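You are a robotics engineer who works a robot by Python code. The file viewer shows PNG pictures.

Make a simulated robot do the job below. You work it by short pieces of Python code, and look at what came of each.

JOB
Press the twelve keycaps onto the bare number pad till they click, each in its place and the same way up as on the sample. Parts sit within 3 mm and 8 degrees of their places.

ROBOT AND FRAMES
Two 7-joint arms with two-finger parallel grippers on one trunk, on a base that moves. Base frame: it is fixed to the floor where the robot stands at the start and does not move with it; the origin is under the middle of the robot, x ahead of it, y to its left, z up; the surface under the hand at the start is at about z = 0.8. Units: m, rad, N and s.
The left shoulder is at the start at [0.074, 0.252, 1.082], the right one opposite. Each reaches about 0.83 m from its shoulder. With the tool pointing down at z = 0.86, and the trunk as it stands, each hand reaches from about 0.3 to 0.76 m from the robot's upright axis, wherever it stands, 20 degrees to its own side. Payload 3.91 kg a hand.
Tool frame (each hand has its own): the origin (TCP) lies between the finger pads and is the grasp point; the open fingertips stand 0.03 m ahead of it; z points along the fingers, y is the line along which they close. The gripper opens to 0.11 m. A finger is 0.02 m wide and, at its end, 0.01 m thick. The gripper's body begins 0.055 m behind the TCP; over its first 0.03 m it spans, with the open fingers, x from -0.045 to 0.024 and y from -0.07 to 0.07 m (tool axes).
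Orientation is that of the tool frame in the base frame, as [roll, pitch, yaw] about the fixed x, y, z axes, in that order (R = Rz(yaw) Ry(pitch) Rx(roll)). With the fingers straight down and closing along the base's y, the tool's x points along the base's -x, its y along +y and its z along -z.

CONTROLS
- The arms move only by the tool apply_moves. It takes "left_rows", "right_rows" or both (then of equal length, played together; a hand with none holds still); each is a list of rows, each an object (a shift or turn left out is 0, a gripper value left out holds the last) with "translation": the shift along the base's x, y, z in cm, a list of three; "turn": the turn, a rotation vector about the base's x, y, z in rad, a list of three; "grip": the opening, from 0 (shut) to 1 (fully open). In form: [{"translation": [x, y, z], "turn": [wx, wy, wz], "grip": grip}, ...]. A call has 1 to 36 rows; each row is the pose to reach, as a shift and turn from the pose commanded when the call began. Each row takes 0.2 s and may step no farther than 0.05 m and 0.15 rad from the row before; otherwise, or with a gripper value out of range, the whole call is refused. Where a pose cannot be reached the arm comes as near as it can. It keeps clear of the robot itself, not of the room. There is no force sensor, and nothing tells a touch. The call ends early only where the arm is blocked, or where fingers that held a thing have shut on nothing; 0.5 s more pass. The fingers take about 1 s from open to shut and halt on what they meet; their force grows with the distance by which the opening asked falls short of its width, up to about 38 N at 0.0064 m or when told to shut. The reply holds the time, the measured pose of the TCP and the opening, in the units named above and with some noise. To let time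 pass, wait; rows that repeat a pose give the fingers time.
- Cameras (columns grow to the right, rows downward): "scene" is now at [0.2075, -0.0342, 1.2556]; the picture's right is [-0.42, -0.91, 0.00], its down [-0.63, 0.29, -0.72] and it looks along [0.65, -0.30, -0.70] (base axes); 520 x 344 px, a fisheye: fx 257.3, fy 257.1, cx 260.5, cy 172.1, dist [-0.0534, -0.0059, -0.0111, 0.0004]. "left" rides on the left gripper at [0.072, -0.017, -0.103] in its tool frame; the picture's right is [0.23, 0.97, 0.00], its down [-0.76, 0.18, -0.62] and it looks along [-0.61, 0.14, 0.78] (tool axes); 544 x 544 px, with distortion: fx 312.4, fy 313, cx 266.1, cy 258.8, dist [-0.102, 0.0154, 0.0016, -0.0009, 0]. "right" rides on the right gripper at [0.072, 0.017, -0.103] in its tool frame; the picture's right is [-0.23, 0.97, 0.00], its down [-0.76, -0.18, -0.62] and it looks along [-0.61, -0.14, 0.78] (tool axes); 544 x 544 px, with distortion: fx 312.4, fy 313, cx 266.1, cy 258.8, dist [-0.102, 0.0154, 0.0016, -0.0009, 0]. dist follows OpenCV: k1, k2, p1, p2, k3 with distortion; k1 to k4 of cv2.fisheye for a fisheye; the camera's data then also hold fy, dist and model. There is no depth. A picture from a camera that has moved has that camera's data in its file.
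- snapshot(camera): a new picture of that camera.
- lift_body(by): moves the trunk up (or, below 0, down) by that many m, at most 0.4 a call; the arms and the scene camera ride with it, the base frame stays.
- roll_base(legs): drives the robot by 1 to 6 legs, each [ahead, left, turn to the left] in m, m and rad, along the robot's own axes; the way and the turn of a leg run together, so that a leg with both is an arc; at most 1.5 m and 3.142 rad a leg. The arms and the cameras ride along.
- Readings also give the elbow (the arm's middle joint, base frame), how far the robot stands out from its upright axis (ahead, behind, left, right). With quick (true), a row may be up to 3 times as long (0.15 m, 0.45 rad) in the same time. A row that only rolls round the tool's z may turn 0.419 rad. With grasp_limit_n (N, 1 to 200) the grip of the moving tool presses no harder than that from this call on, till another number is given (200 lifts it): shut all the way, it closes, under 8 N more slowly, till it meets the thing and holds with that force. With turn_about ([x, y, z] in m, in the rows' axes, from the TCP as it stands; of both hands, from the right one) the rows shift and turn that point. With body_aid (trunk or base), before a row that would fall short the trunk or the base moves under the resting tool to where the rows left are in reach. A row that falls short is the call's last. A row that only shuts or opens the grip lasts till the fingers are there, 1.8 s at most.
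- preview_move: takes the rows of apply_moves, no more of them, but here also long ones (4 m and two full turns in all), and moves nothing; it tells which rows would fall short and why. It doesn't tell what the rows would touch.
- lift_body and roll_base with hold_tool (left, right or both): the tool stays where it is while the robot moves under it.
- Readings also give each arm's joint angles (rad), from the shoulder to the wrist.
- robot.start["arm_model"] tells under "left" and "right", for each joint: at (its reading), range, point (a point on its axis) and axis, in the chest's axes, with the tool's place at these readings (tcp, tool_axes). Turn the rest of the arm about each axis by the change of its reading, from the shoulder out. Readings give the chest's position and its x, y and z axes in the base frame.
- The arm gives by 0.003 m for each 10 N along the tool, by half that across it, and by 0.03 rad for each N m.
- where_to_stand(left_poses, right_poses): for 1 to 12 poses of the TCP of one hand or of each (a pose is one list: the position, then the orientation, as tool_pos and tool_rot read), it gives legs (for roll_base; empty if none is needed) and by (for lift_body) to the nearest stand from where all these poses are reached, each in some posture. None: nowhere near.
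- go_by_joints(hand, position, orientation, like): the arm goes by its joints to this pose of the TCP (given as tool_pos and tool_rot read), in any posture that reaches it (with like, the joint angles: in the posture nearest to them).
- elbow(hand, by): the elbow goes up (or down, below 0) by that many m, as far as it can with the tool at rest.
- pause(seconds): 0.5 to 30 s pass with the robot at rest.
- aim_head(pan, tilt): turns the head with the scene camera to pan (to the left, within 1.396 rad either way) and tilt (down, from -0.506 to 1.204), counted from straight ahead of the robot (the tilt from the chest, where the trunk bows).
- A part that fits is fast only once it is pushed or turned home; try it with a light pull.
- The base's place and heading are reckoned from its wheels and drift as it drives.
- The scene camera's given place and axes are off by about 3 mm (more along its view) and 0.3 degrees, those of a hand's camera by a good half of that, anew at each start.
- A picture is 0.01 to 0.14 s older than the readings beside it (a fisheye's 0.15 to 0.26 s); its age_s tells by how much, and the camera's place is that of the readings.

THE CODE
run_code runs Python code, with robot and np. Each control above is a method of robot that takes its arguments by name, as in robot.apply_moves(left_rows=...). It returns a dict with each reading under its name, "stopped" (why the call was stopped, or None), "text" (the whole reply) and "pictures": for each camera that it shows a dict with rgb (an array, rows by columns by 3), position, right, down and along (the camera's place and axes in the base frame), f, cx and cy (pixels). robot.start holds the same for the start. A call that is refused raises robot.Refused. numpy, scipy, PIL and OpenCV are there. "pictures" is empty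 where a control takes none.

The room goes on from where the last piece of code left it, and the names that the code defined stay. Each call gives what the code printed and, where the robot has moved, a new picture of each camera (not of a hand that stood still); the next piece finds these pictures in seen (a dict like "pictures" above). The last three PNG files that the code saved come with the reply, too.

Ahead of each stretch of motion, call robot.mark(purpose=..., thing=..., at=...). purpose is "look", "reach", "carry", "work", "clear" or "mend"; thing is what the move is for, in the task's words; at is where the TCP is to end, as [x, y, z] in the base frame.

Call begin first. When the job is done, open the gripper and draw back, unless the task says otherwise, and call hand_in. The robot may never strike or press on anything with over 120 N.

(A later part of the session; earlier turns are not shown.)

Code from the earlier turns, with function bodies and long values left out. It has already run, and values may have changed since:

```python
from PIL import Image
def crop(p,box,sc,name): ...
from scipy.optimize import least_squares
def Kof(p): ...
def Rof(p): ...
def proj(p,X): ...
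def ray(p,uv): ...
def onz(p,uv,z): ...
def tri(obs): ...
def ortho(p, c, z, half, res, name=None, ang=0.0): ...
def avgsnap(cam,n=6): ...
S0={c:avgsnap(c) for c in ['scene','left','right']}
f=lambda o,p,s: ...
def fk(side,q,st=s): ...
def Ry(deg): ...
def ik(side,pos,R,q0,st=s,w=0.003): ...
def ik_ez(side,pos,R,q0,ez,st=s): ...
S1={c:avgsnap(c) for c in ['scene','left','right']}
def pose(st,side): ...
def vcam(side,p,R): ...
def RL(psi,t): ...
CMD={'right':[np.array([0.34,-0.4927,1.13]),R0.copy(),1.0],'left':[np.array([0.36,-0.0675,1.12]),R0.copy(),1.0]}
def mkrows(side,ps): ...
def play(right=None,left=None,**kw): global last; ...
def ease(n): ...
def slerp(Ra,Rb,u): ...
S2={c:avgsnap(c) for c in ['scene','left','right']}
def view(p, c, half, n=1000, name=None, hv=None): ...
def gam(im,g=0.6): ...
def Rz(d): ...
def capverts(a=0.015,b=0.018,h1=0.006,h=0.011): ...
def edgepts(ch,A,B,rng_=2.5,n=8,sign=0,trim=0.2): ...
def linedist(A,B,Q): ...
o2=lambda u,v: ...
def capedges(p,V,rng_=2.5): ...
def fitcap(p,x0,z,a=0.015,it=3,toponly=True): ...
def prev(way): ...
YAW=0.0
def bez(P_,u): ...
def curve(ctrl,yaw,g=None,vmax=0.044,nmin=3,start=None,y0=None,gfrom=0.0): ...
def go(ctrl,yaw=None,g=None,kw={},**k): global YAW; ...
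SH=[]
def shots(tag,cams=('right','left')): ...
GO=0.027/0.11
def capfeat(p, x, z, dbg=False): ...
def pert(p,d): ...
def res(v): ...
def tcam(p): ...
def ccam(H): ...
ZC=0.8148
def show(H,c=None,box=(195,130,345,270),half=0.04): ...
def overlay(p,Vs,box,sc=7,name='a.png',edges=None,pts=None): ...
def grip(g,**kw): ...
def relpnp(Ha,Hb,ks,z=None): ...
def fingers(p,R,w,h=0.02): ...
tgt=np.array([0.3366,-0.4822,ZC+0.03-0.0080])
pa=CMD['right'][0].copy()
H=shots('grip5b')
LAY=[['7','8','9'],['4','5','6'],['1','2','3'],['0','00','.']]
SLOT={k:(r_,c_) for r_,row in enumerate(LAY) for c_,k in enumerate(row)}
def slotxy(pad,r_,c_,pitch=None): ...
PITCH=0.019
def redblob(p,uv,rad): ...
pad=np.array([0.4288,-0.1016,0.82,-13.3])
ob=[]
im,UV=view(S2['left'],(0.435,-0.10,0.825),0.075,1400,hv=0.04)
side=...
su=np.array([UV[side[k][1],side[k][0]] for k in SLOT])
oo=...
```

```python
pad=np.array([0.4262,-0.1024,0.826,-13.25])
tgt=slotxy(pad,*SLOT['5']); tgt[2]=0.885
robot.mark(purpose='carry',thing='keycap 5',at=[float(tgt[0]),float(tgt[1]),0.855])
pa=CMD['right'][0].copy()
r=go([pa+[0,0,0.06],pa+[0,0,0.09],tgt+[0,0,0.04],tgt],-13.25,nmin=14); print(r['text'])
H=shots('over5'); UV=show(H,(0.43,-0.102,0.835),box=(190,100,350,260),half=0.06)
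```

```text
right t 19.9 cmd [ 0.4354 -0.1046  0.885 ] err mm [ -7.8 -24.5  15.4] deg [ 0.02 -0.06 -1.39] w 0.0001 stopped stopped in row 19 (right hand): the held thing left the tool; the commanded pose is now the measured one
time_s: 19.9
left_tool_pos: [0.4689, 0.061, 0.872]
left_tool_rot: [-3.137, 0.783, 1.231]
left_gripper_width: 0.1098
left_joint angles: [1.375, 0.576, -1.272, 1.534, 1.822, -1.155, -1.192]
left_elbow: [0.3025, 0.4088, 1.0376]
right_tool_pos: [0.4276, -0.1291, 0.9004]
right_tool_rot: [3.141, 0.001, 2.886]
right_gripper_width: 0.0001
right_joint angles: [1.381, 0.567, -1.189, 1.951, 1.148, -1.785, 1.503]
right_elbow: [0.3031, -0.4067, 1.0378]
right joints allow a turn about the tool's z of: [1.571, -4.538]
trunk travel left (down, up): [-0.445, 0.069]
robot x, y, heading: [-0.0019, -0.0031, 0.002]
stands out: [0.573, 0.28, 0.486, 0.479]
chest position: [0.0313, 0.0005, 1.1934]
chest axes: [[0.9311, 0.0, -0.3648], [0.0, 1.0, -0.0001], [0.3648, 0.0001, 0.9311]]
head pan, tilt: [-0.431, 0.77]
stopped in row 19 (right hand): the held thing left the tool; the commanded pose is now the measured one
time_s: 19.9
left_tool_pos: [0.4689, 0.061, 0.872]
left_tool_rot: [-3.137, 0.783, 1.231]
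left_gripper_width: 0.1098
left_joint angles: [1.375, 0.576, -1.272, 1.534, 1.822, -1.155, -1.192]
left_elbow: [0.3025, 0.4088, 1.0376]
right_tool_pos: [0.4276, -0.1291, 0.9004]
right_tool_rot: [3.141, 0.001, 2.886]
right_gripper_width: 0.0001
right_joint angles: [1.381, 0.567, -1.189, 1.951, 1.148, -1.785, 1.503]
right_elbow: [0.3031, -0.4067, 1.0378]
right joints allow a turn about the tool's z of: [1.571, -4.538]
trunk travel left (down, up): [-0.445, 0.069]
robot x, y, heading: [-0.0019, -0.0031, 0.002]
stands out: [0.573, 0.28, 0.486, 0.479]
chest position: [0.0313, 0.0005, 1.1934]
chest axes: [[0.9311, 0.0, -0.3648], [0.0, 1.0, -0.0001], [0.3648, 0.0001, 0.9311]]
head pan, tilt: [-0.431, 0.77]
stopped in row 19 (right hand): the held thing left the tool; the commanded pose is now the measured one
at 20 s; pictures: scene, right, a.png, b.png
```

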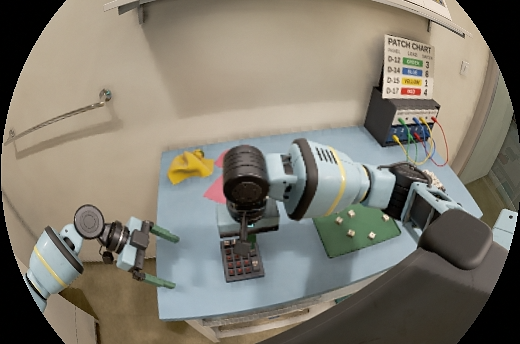

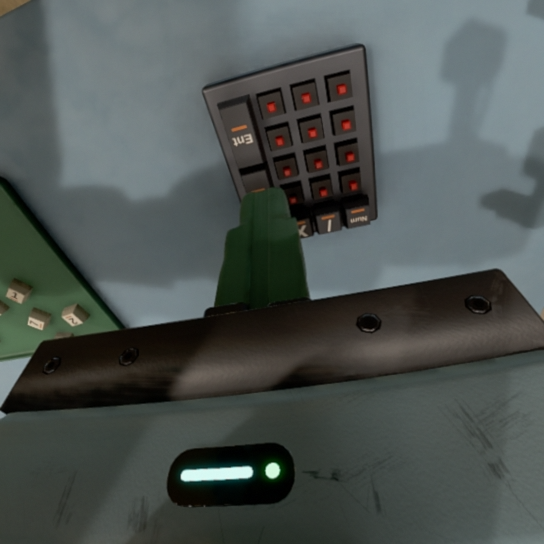

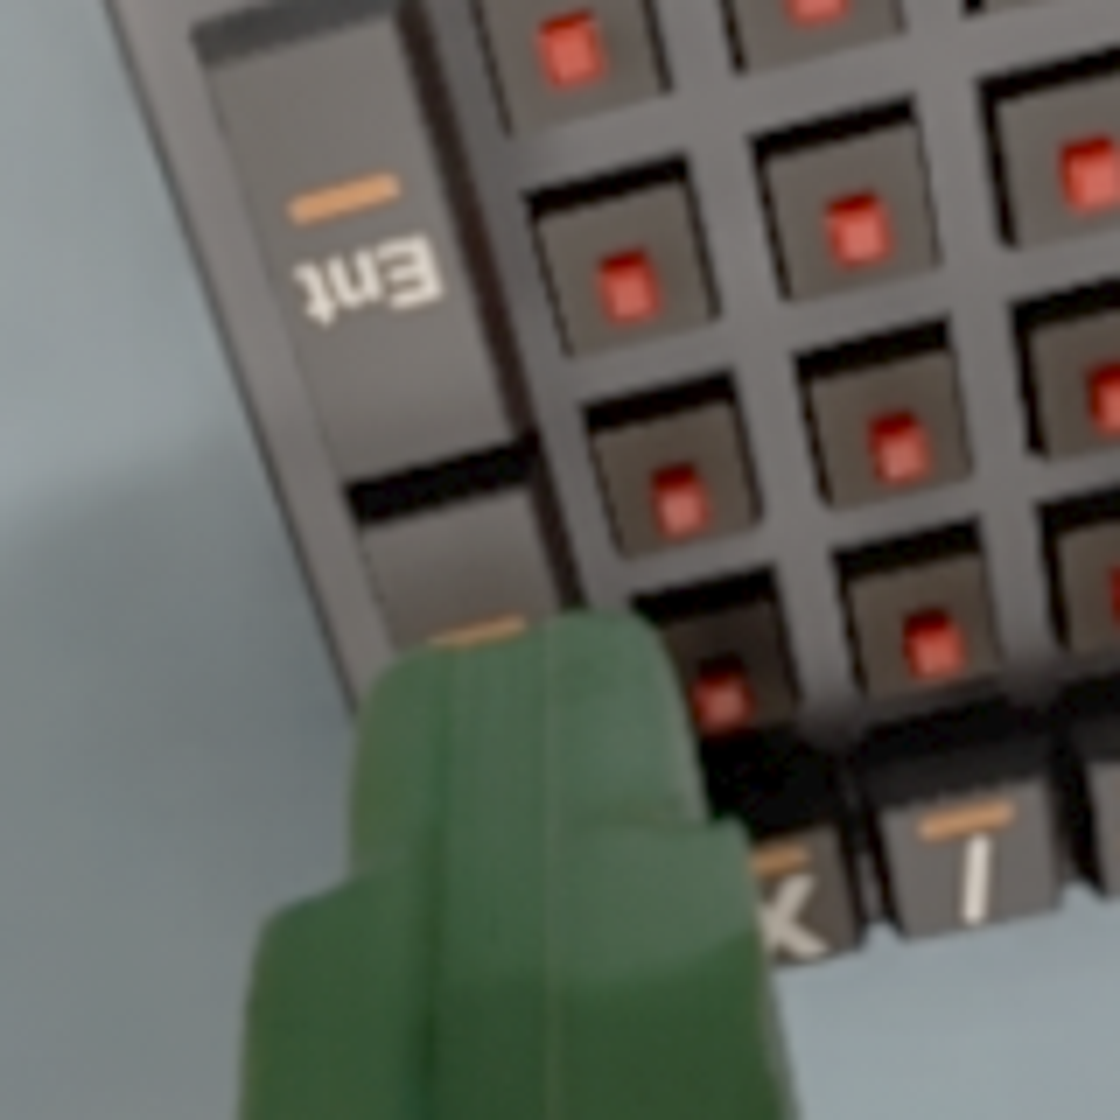

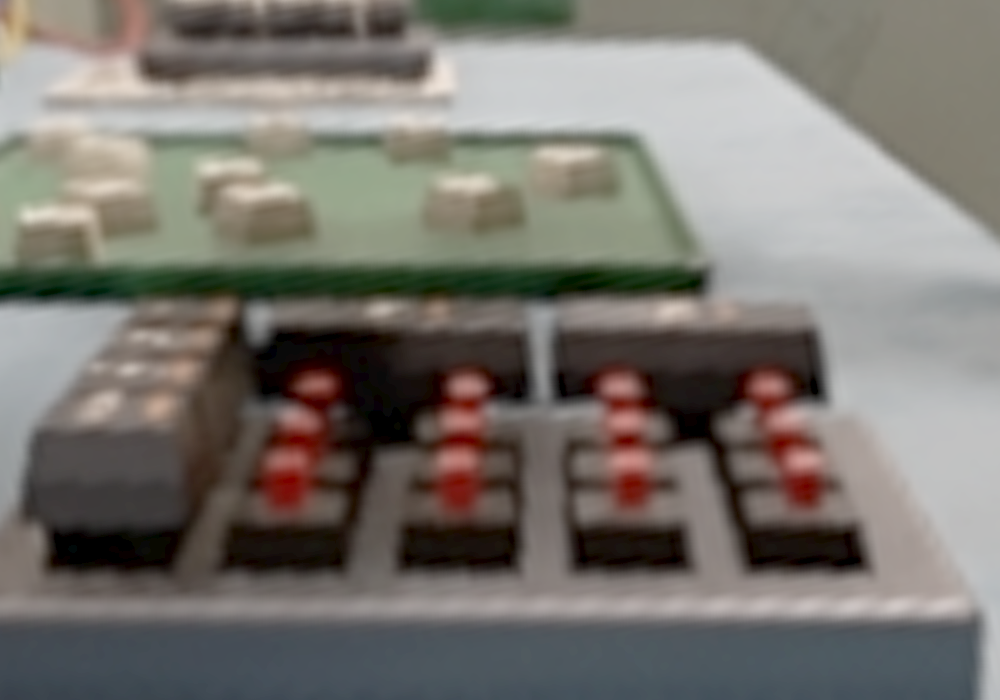

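```python
Sc3=avgsnap('scene')
Image.fromarray(gam(Sc3['rgb'],0.8)).resize((1560,1032),Image.BICUBIC).save('a.png')
Image.fromarray(gam(H['left']['rgb'],0.8)[:340][::-1,::-1]).resize((1632,1020),Image.BICUBIC).save('b.png')
Image.fromarray(gam(H['right']['rgb'],0.7)[:380]).resize((1632,1140),Image.BICUBIC).save('c.png')
```

```text
at 20 s; pictures: a.png, b.png, c.png
```

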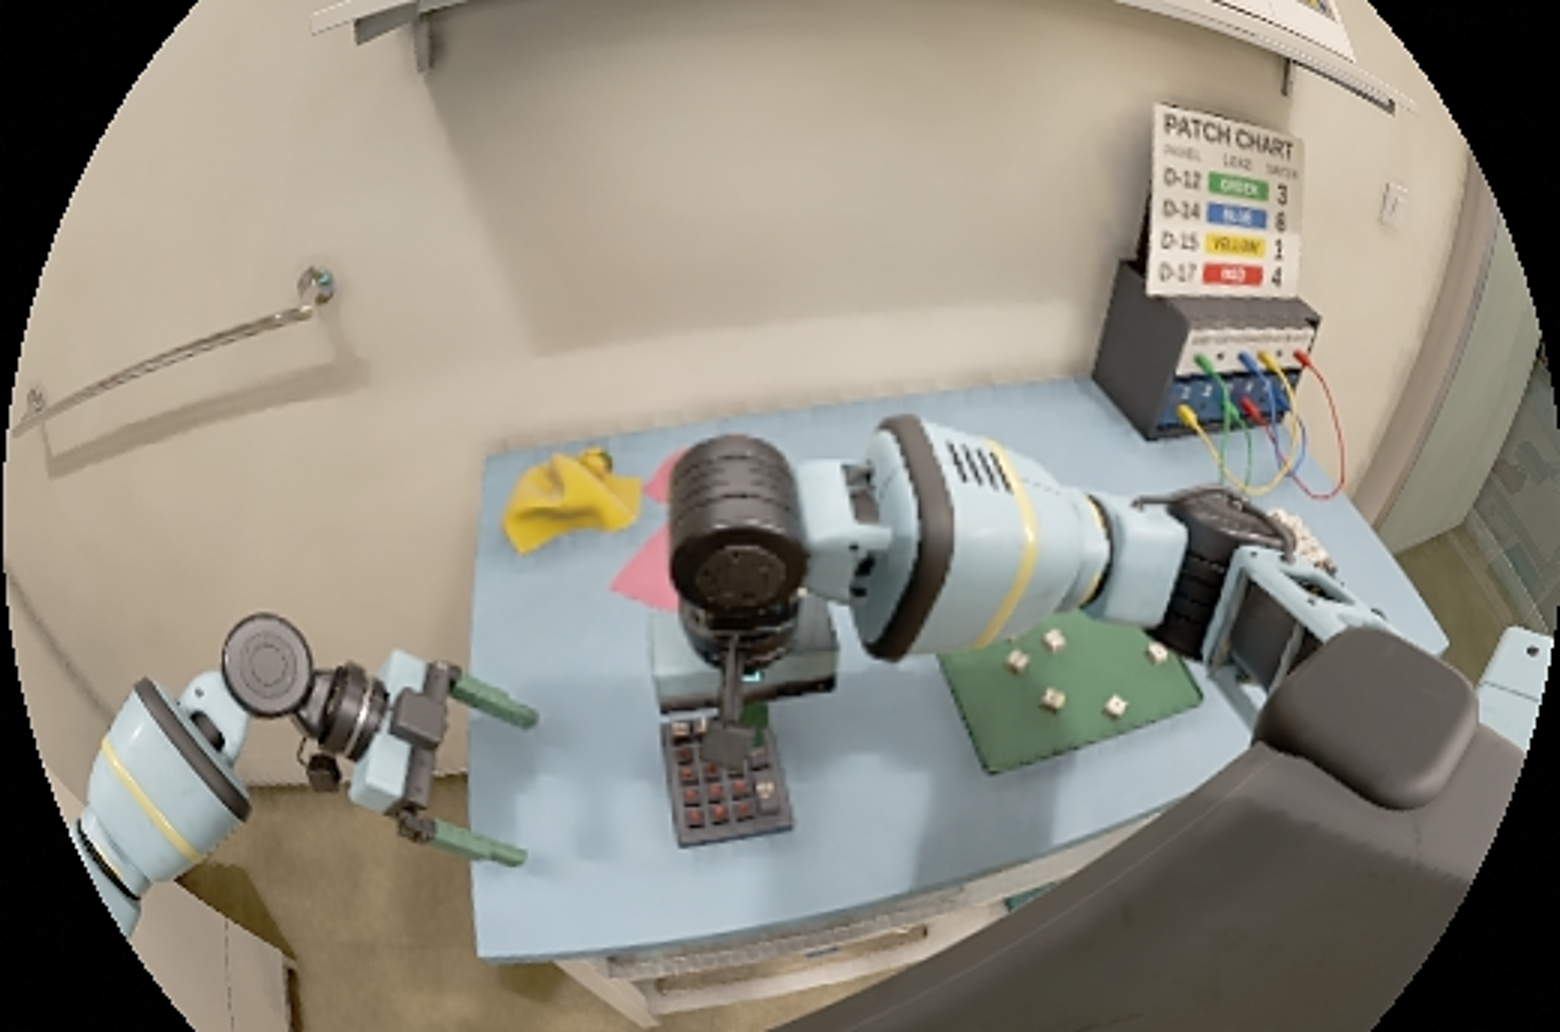

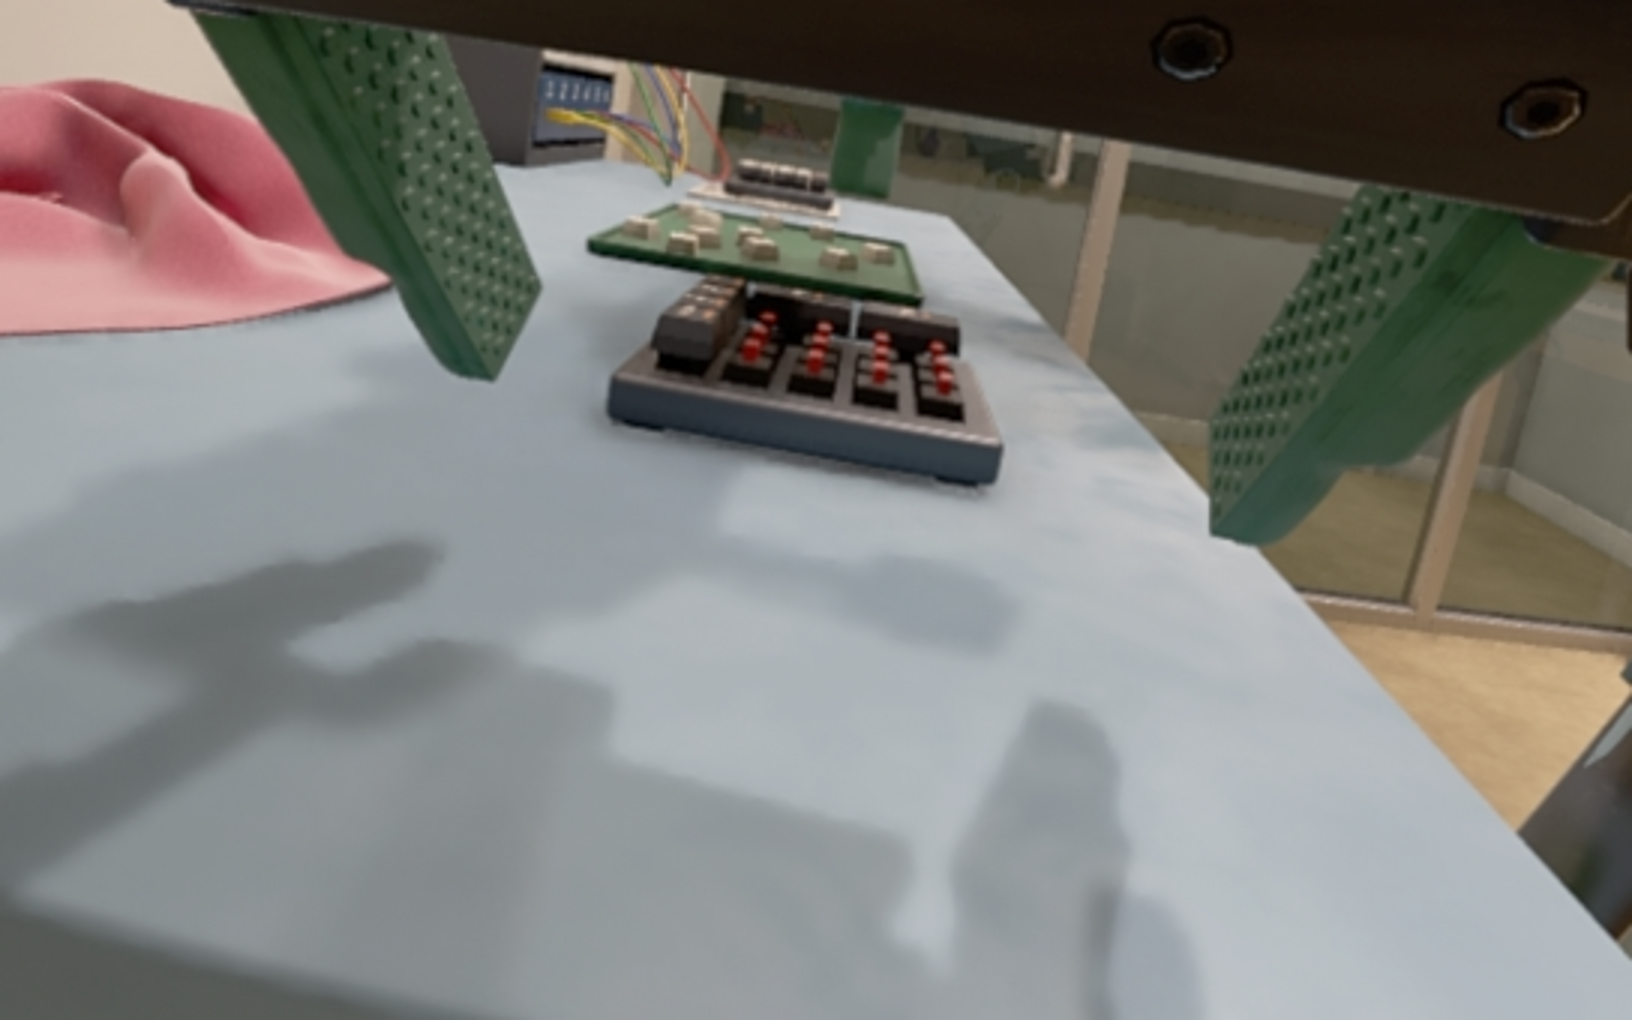

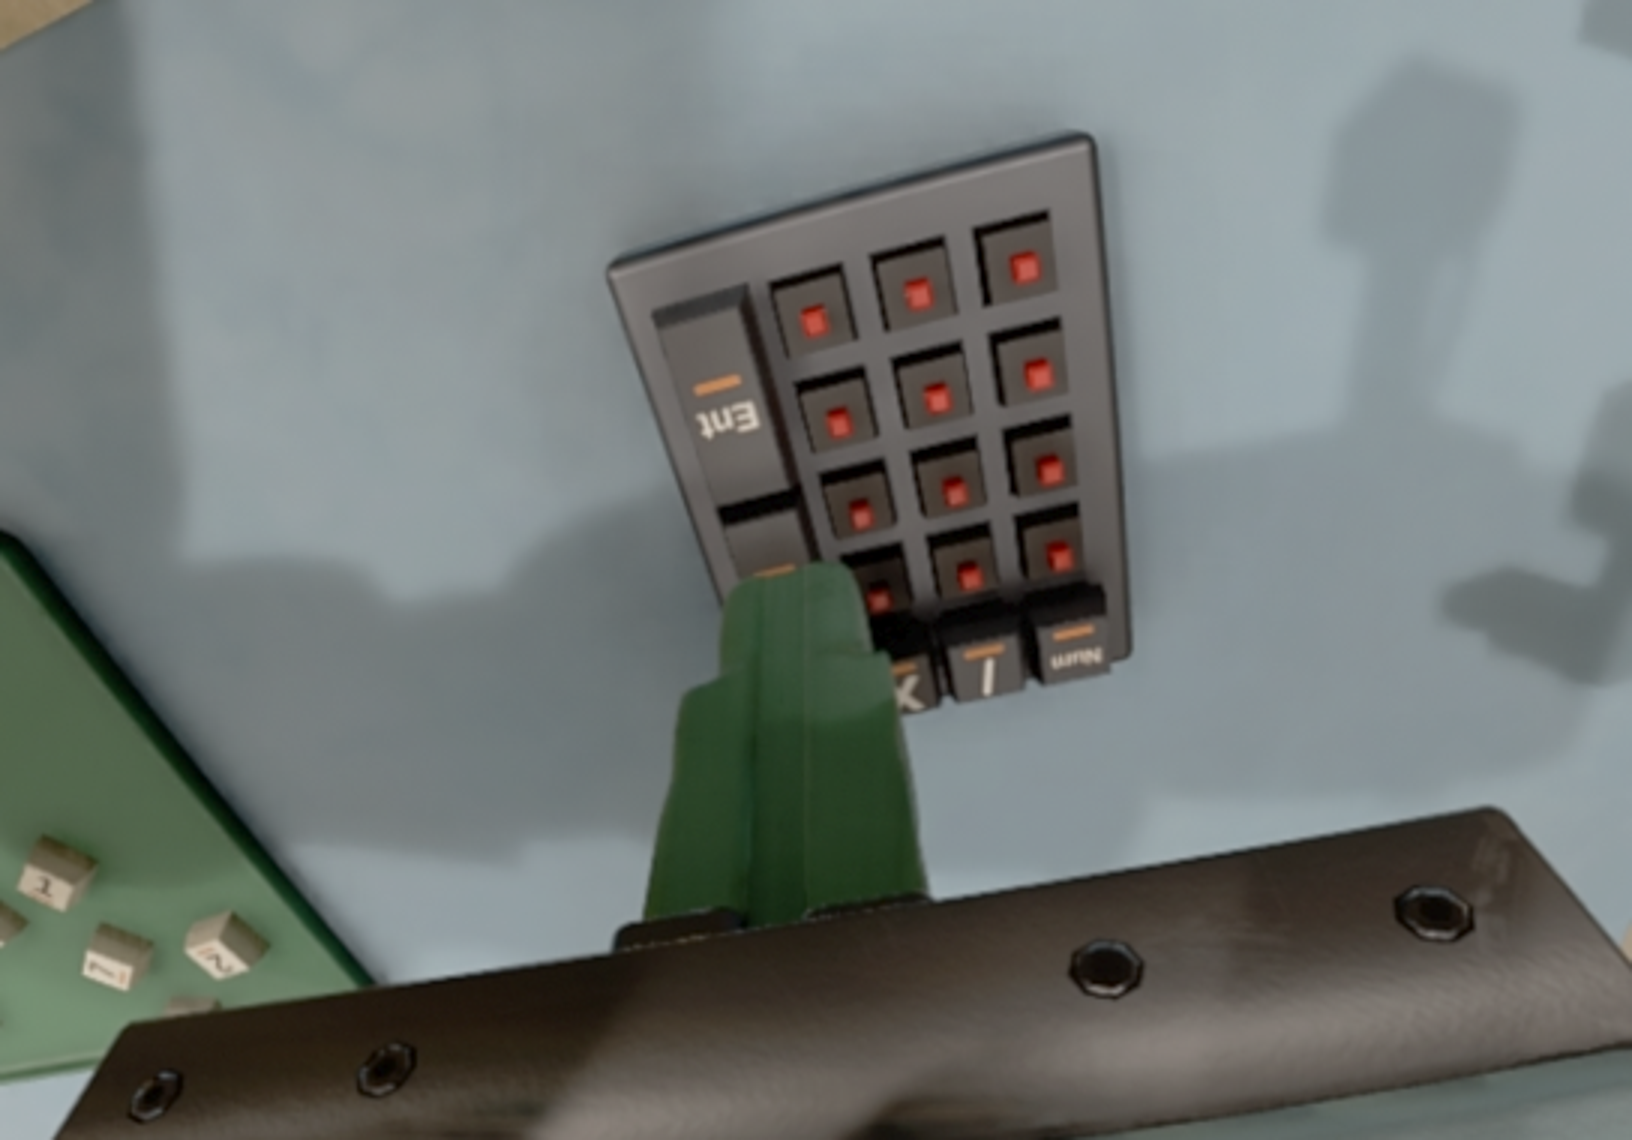

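```python
def diff(a,b):
    a=a.astype(np.float32); b=b.astype(np.float32); b=b*np.median(a/(b+1),axis=(0,1))
    return np.clip(128+3*(b-a),0,255).astype(np.uint8)
Image.fromarray(diff(S2['scene']['rgb'],Sc3['rgb'])).resize((1560,1032),Image.BICUBIC).save('a.png')
Image.fromarray(diff(SH[-2]['left']['rgb'],H['left']['rgb'])[:400][::-1,::-1]).resize((1632,1200),Image.BICUBIC).save('b.png')
ims=[gam(ortho(p,(0.5,-0.2),0.805,0.36,0.001),0.8) for p in (Sc3,H['left'],H['right'])]
Image.fromarray(np.hstack(ims)).save('c.png')
print(len(curve([pa+[0,0,0.06],pa+[0,0,0.09],tgt+[0,0,0.04],tgt],-13.25,nmin=14,start=pa,y0=-32.3)))
print(np.array([p for p,_,_ in curve([pa+[0,0,0.06],pa+[0,0,0.09],tgt+[0,0,0.04],tgt],-13.25,nmin=14,start=pa,y0=-32.3)]))
```

```text
22
[[ 0.3366 -0.4822  0.8409]
 [ 0.3366 -0.4821  0.8464]
 [ 0.3367 -0.4817  0.8533]
 [ 0.3371 -0.4804  0.861 ]
 [ 0.3379 -0.4774  0.8694]
 [ 0.3394 -0.4715  0.878 ]
 [ 0.342  -0.4617  0.8863]
 [ 0.3459 -0.4465  0.8941]
 [ 0.3515 -0.4253  0.9009]
 [ 0.3587 -0.3977  0.9065]
 [ 0.3675 -0.3642  0.9106]
 [ 0.3774 -0.3262  0.9131]
 [ 0.388  -0.2857  0.914 ]
 [ 0.3986 -0.2453  0.9134]
 [ 0.4085 -0.2074  0.9114]
 [ 0.4172 -0.1744  0.9082]
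 [ 0.4241 -0.1478  0.9043]
 [ 0.4293 -0.1282  0.8999]
 [ 0.4326 -0.1154  0.8954]
 [ 0.4345 -0.1083  0.8912]
 [ 0.4353 -0.1052  0.8877]
 [ 0.4354 -0.1046  0.885 ]]
at 20 s; pictures: a.png, b.png
```

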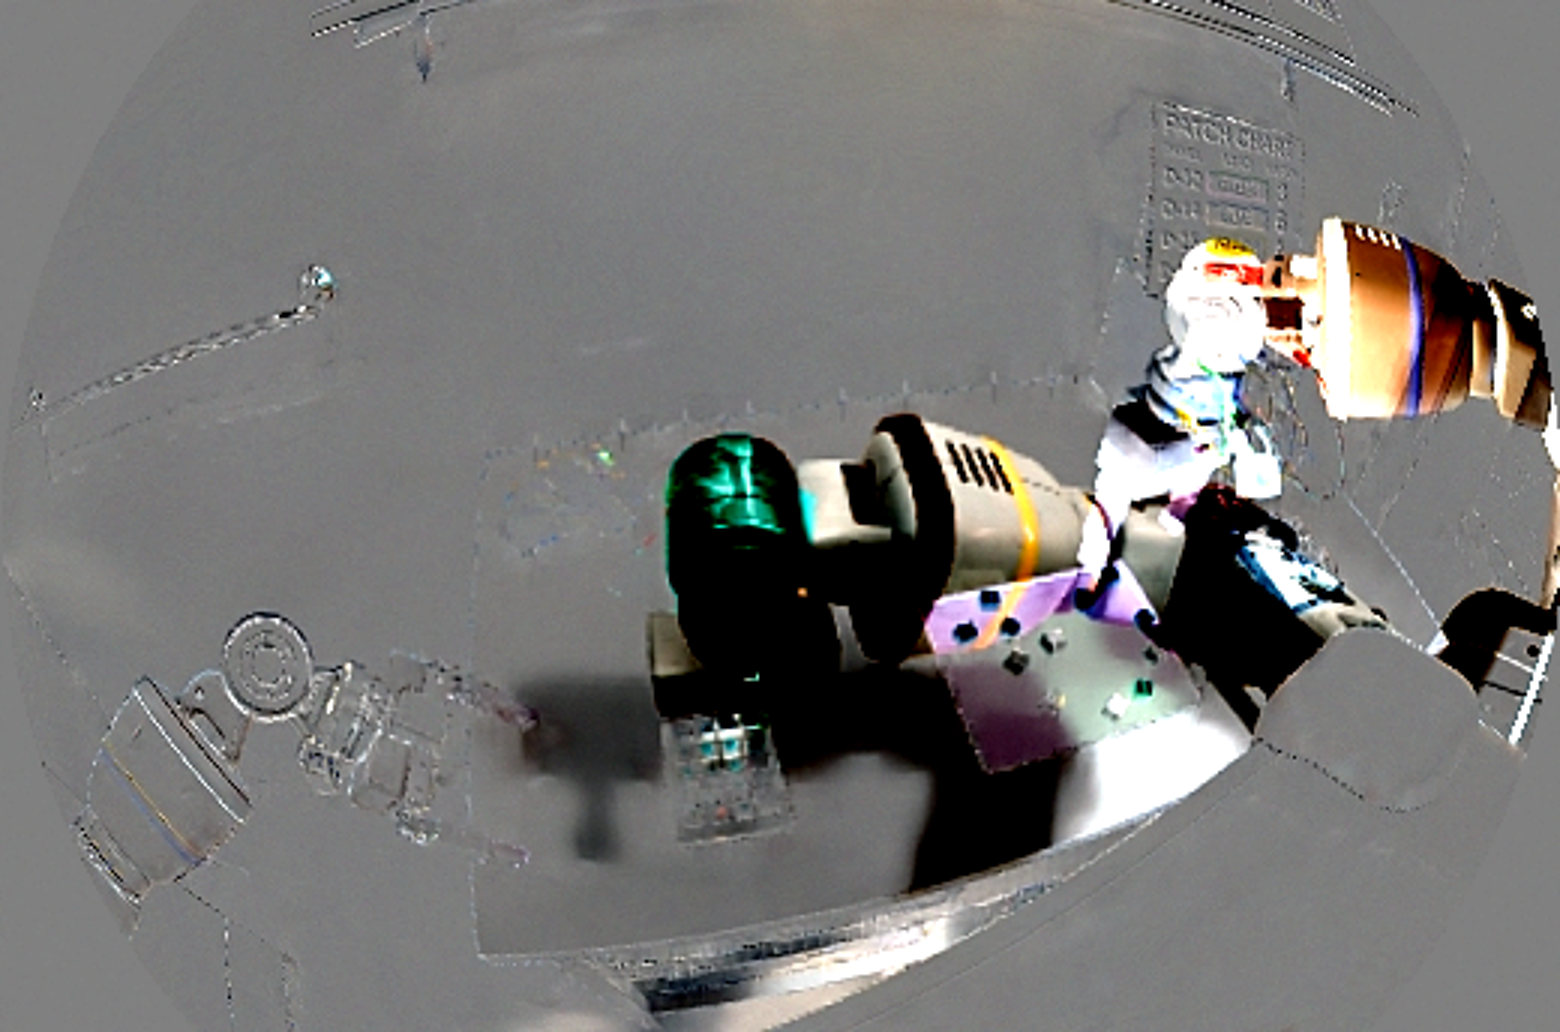

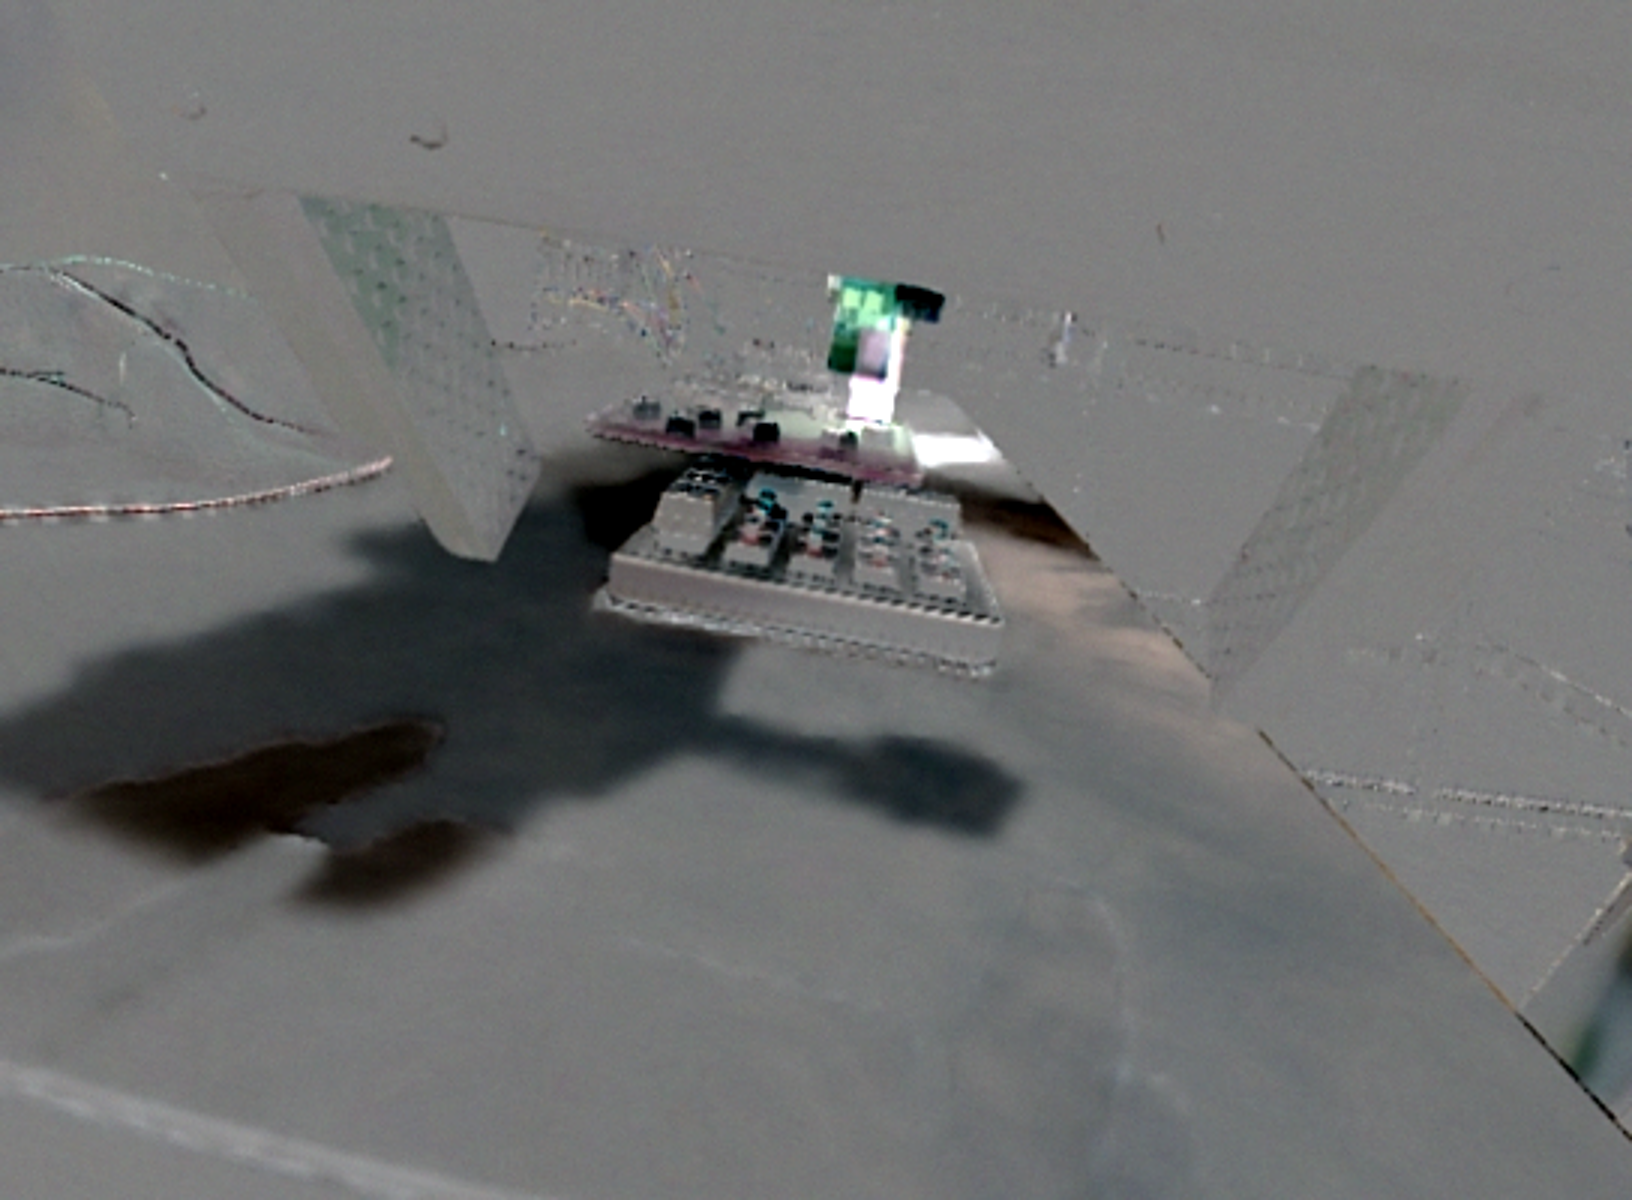

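```python
box=(160,130,240,195)
Image.fromarray(np.hstack([np.array(Image.fromarray(p['rgb']).crop(box).resize((800,650),Image.BICUBIC)) for p in (S2['scene'],Sc3)])).save('a.png')
crop(S0['scene'],(150,110,290,200),10,'b.png')
print(onz(Sc3,(201,152),0.81),onz(Sc3,(201,152),0.84))
Image.fromarray(np.hstack(ims)).resize((1800,600)).save('c.png')
```

```text
[ 0.8644 -0.1288  0.81  ] [ 0.8267 -0.1237  0.84  ]
at 20 s; pictures: a.png, b.png, c.png
```

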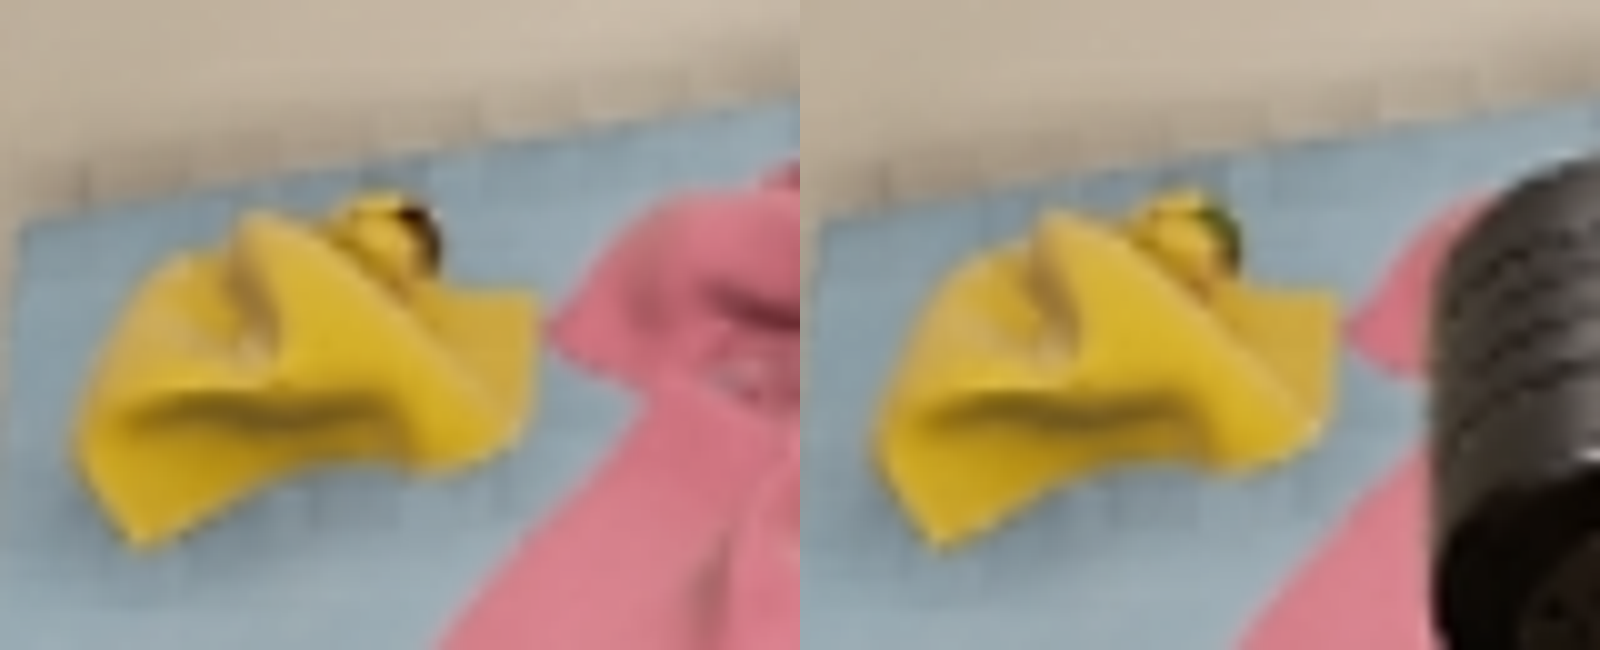

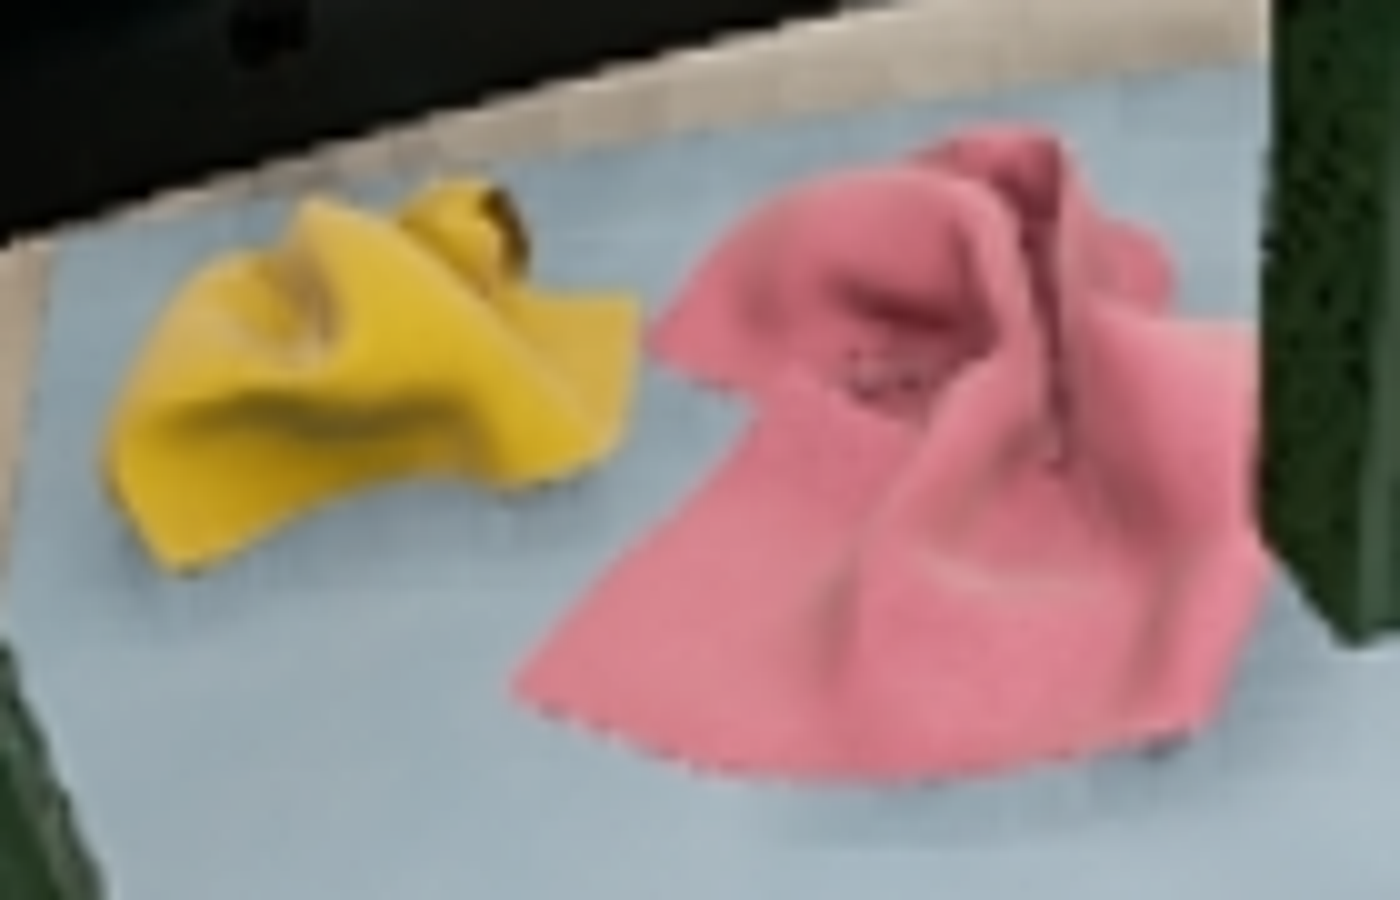

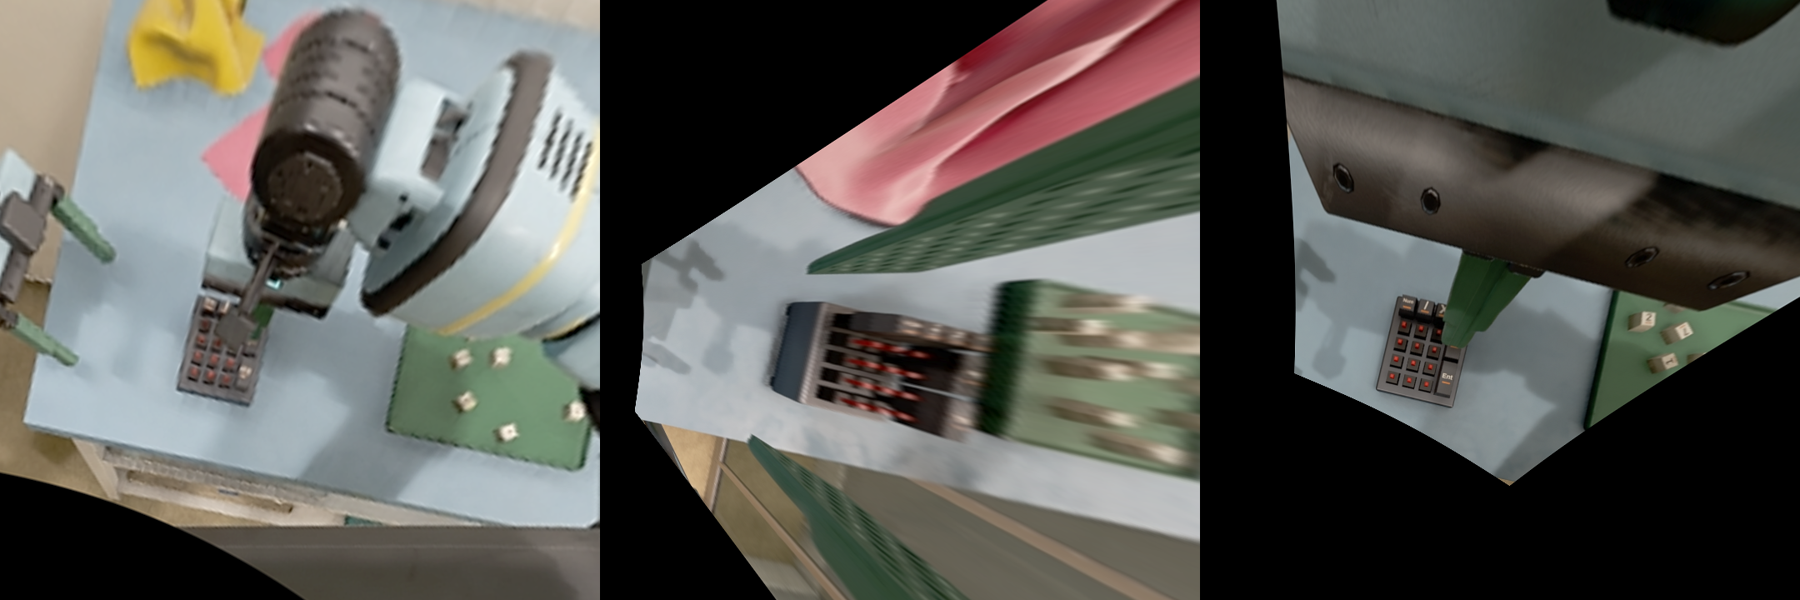

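```python
HP=H
pf,Rf,_=fk('right',last['right_joint angles'],last); print(pf,last['right_tool_pos'])
CMD['right'][0]=(pf+np.array(last['right_tool_pos']))/2; CMD['right'][1]=pose(last,'right')[1]; YAW=np.degrees(2.886-np.pi)
HP['cmd']=(CMD['right'][0].copy(),CMD['right'][1].copy())
tgt=np.array([0.37,-0.45,0.93])
robot.mark(purpose='mend',thing='keycap 5',at=list(tgt))
r=go([CMD['right'][0]+[0,-0.05,0.03],tgt],0.0,GO,nmin=10)
Sc4=avgsnap('scene'); H=shots('search')
Image.fromarray(gam(Sc4['rgb'],0.8)).resize((1560,1032),Image.BICUBIC).save('a.png')
Image.fromarray(diff(S2['scene']['rgb'],Sc4['rgb'])).resize((1560,1032),Image.BICUBIC).save('b.png')
```

```text
[ 0.4284 -0.1286  0.901 ] [0.4276, -0.1291, 0.9004]
right t 23.0 cmd [ 0.37 -0.45  0.93] err mm [ 2.  -1.8 -0.3] deg [ 0.26 -0.   -0.09] w 0.0271 stopped None
at 23 s; pictures: scene, right, a.png, b.png
```

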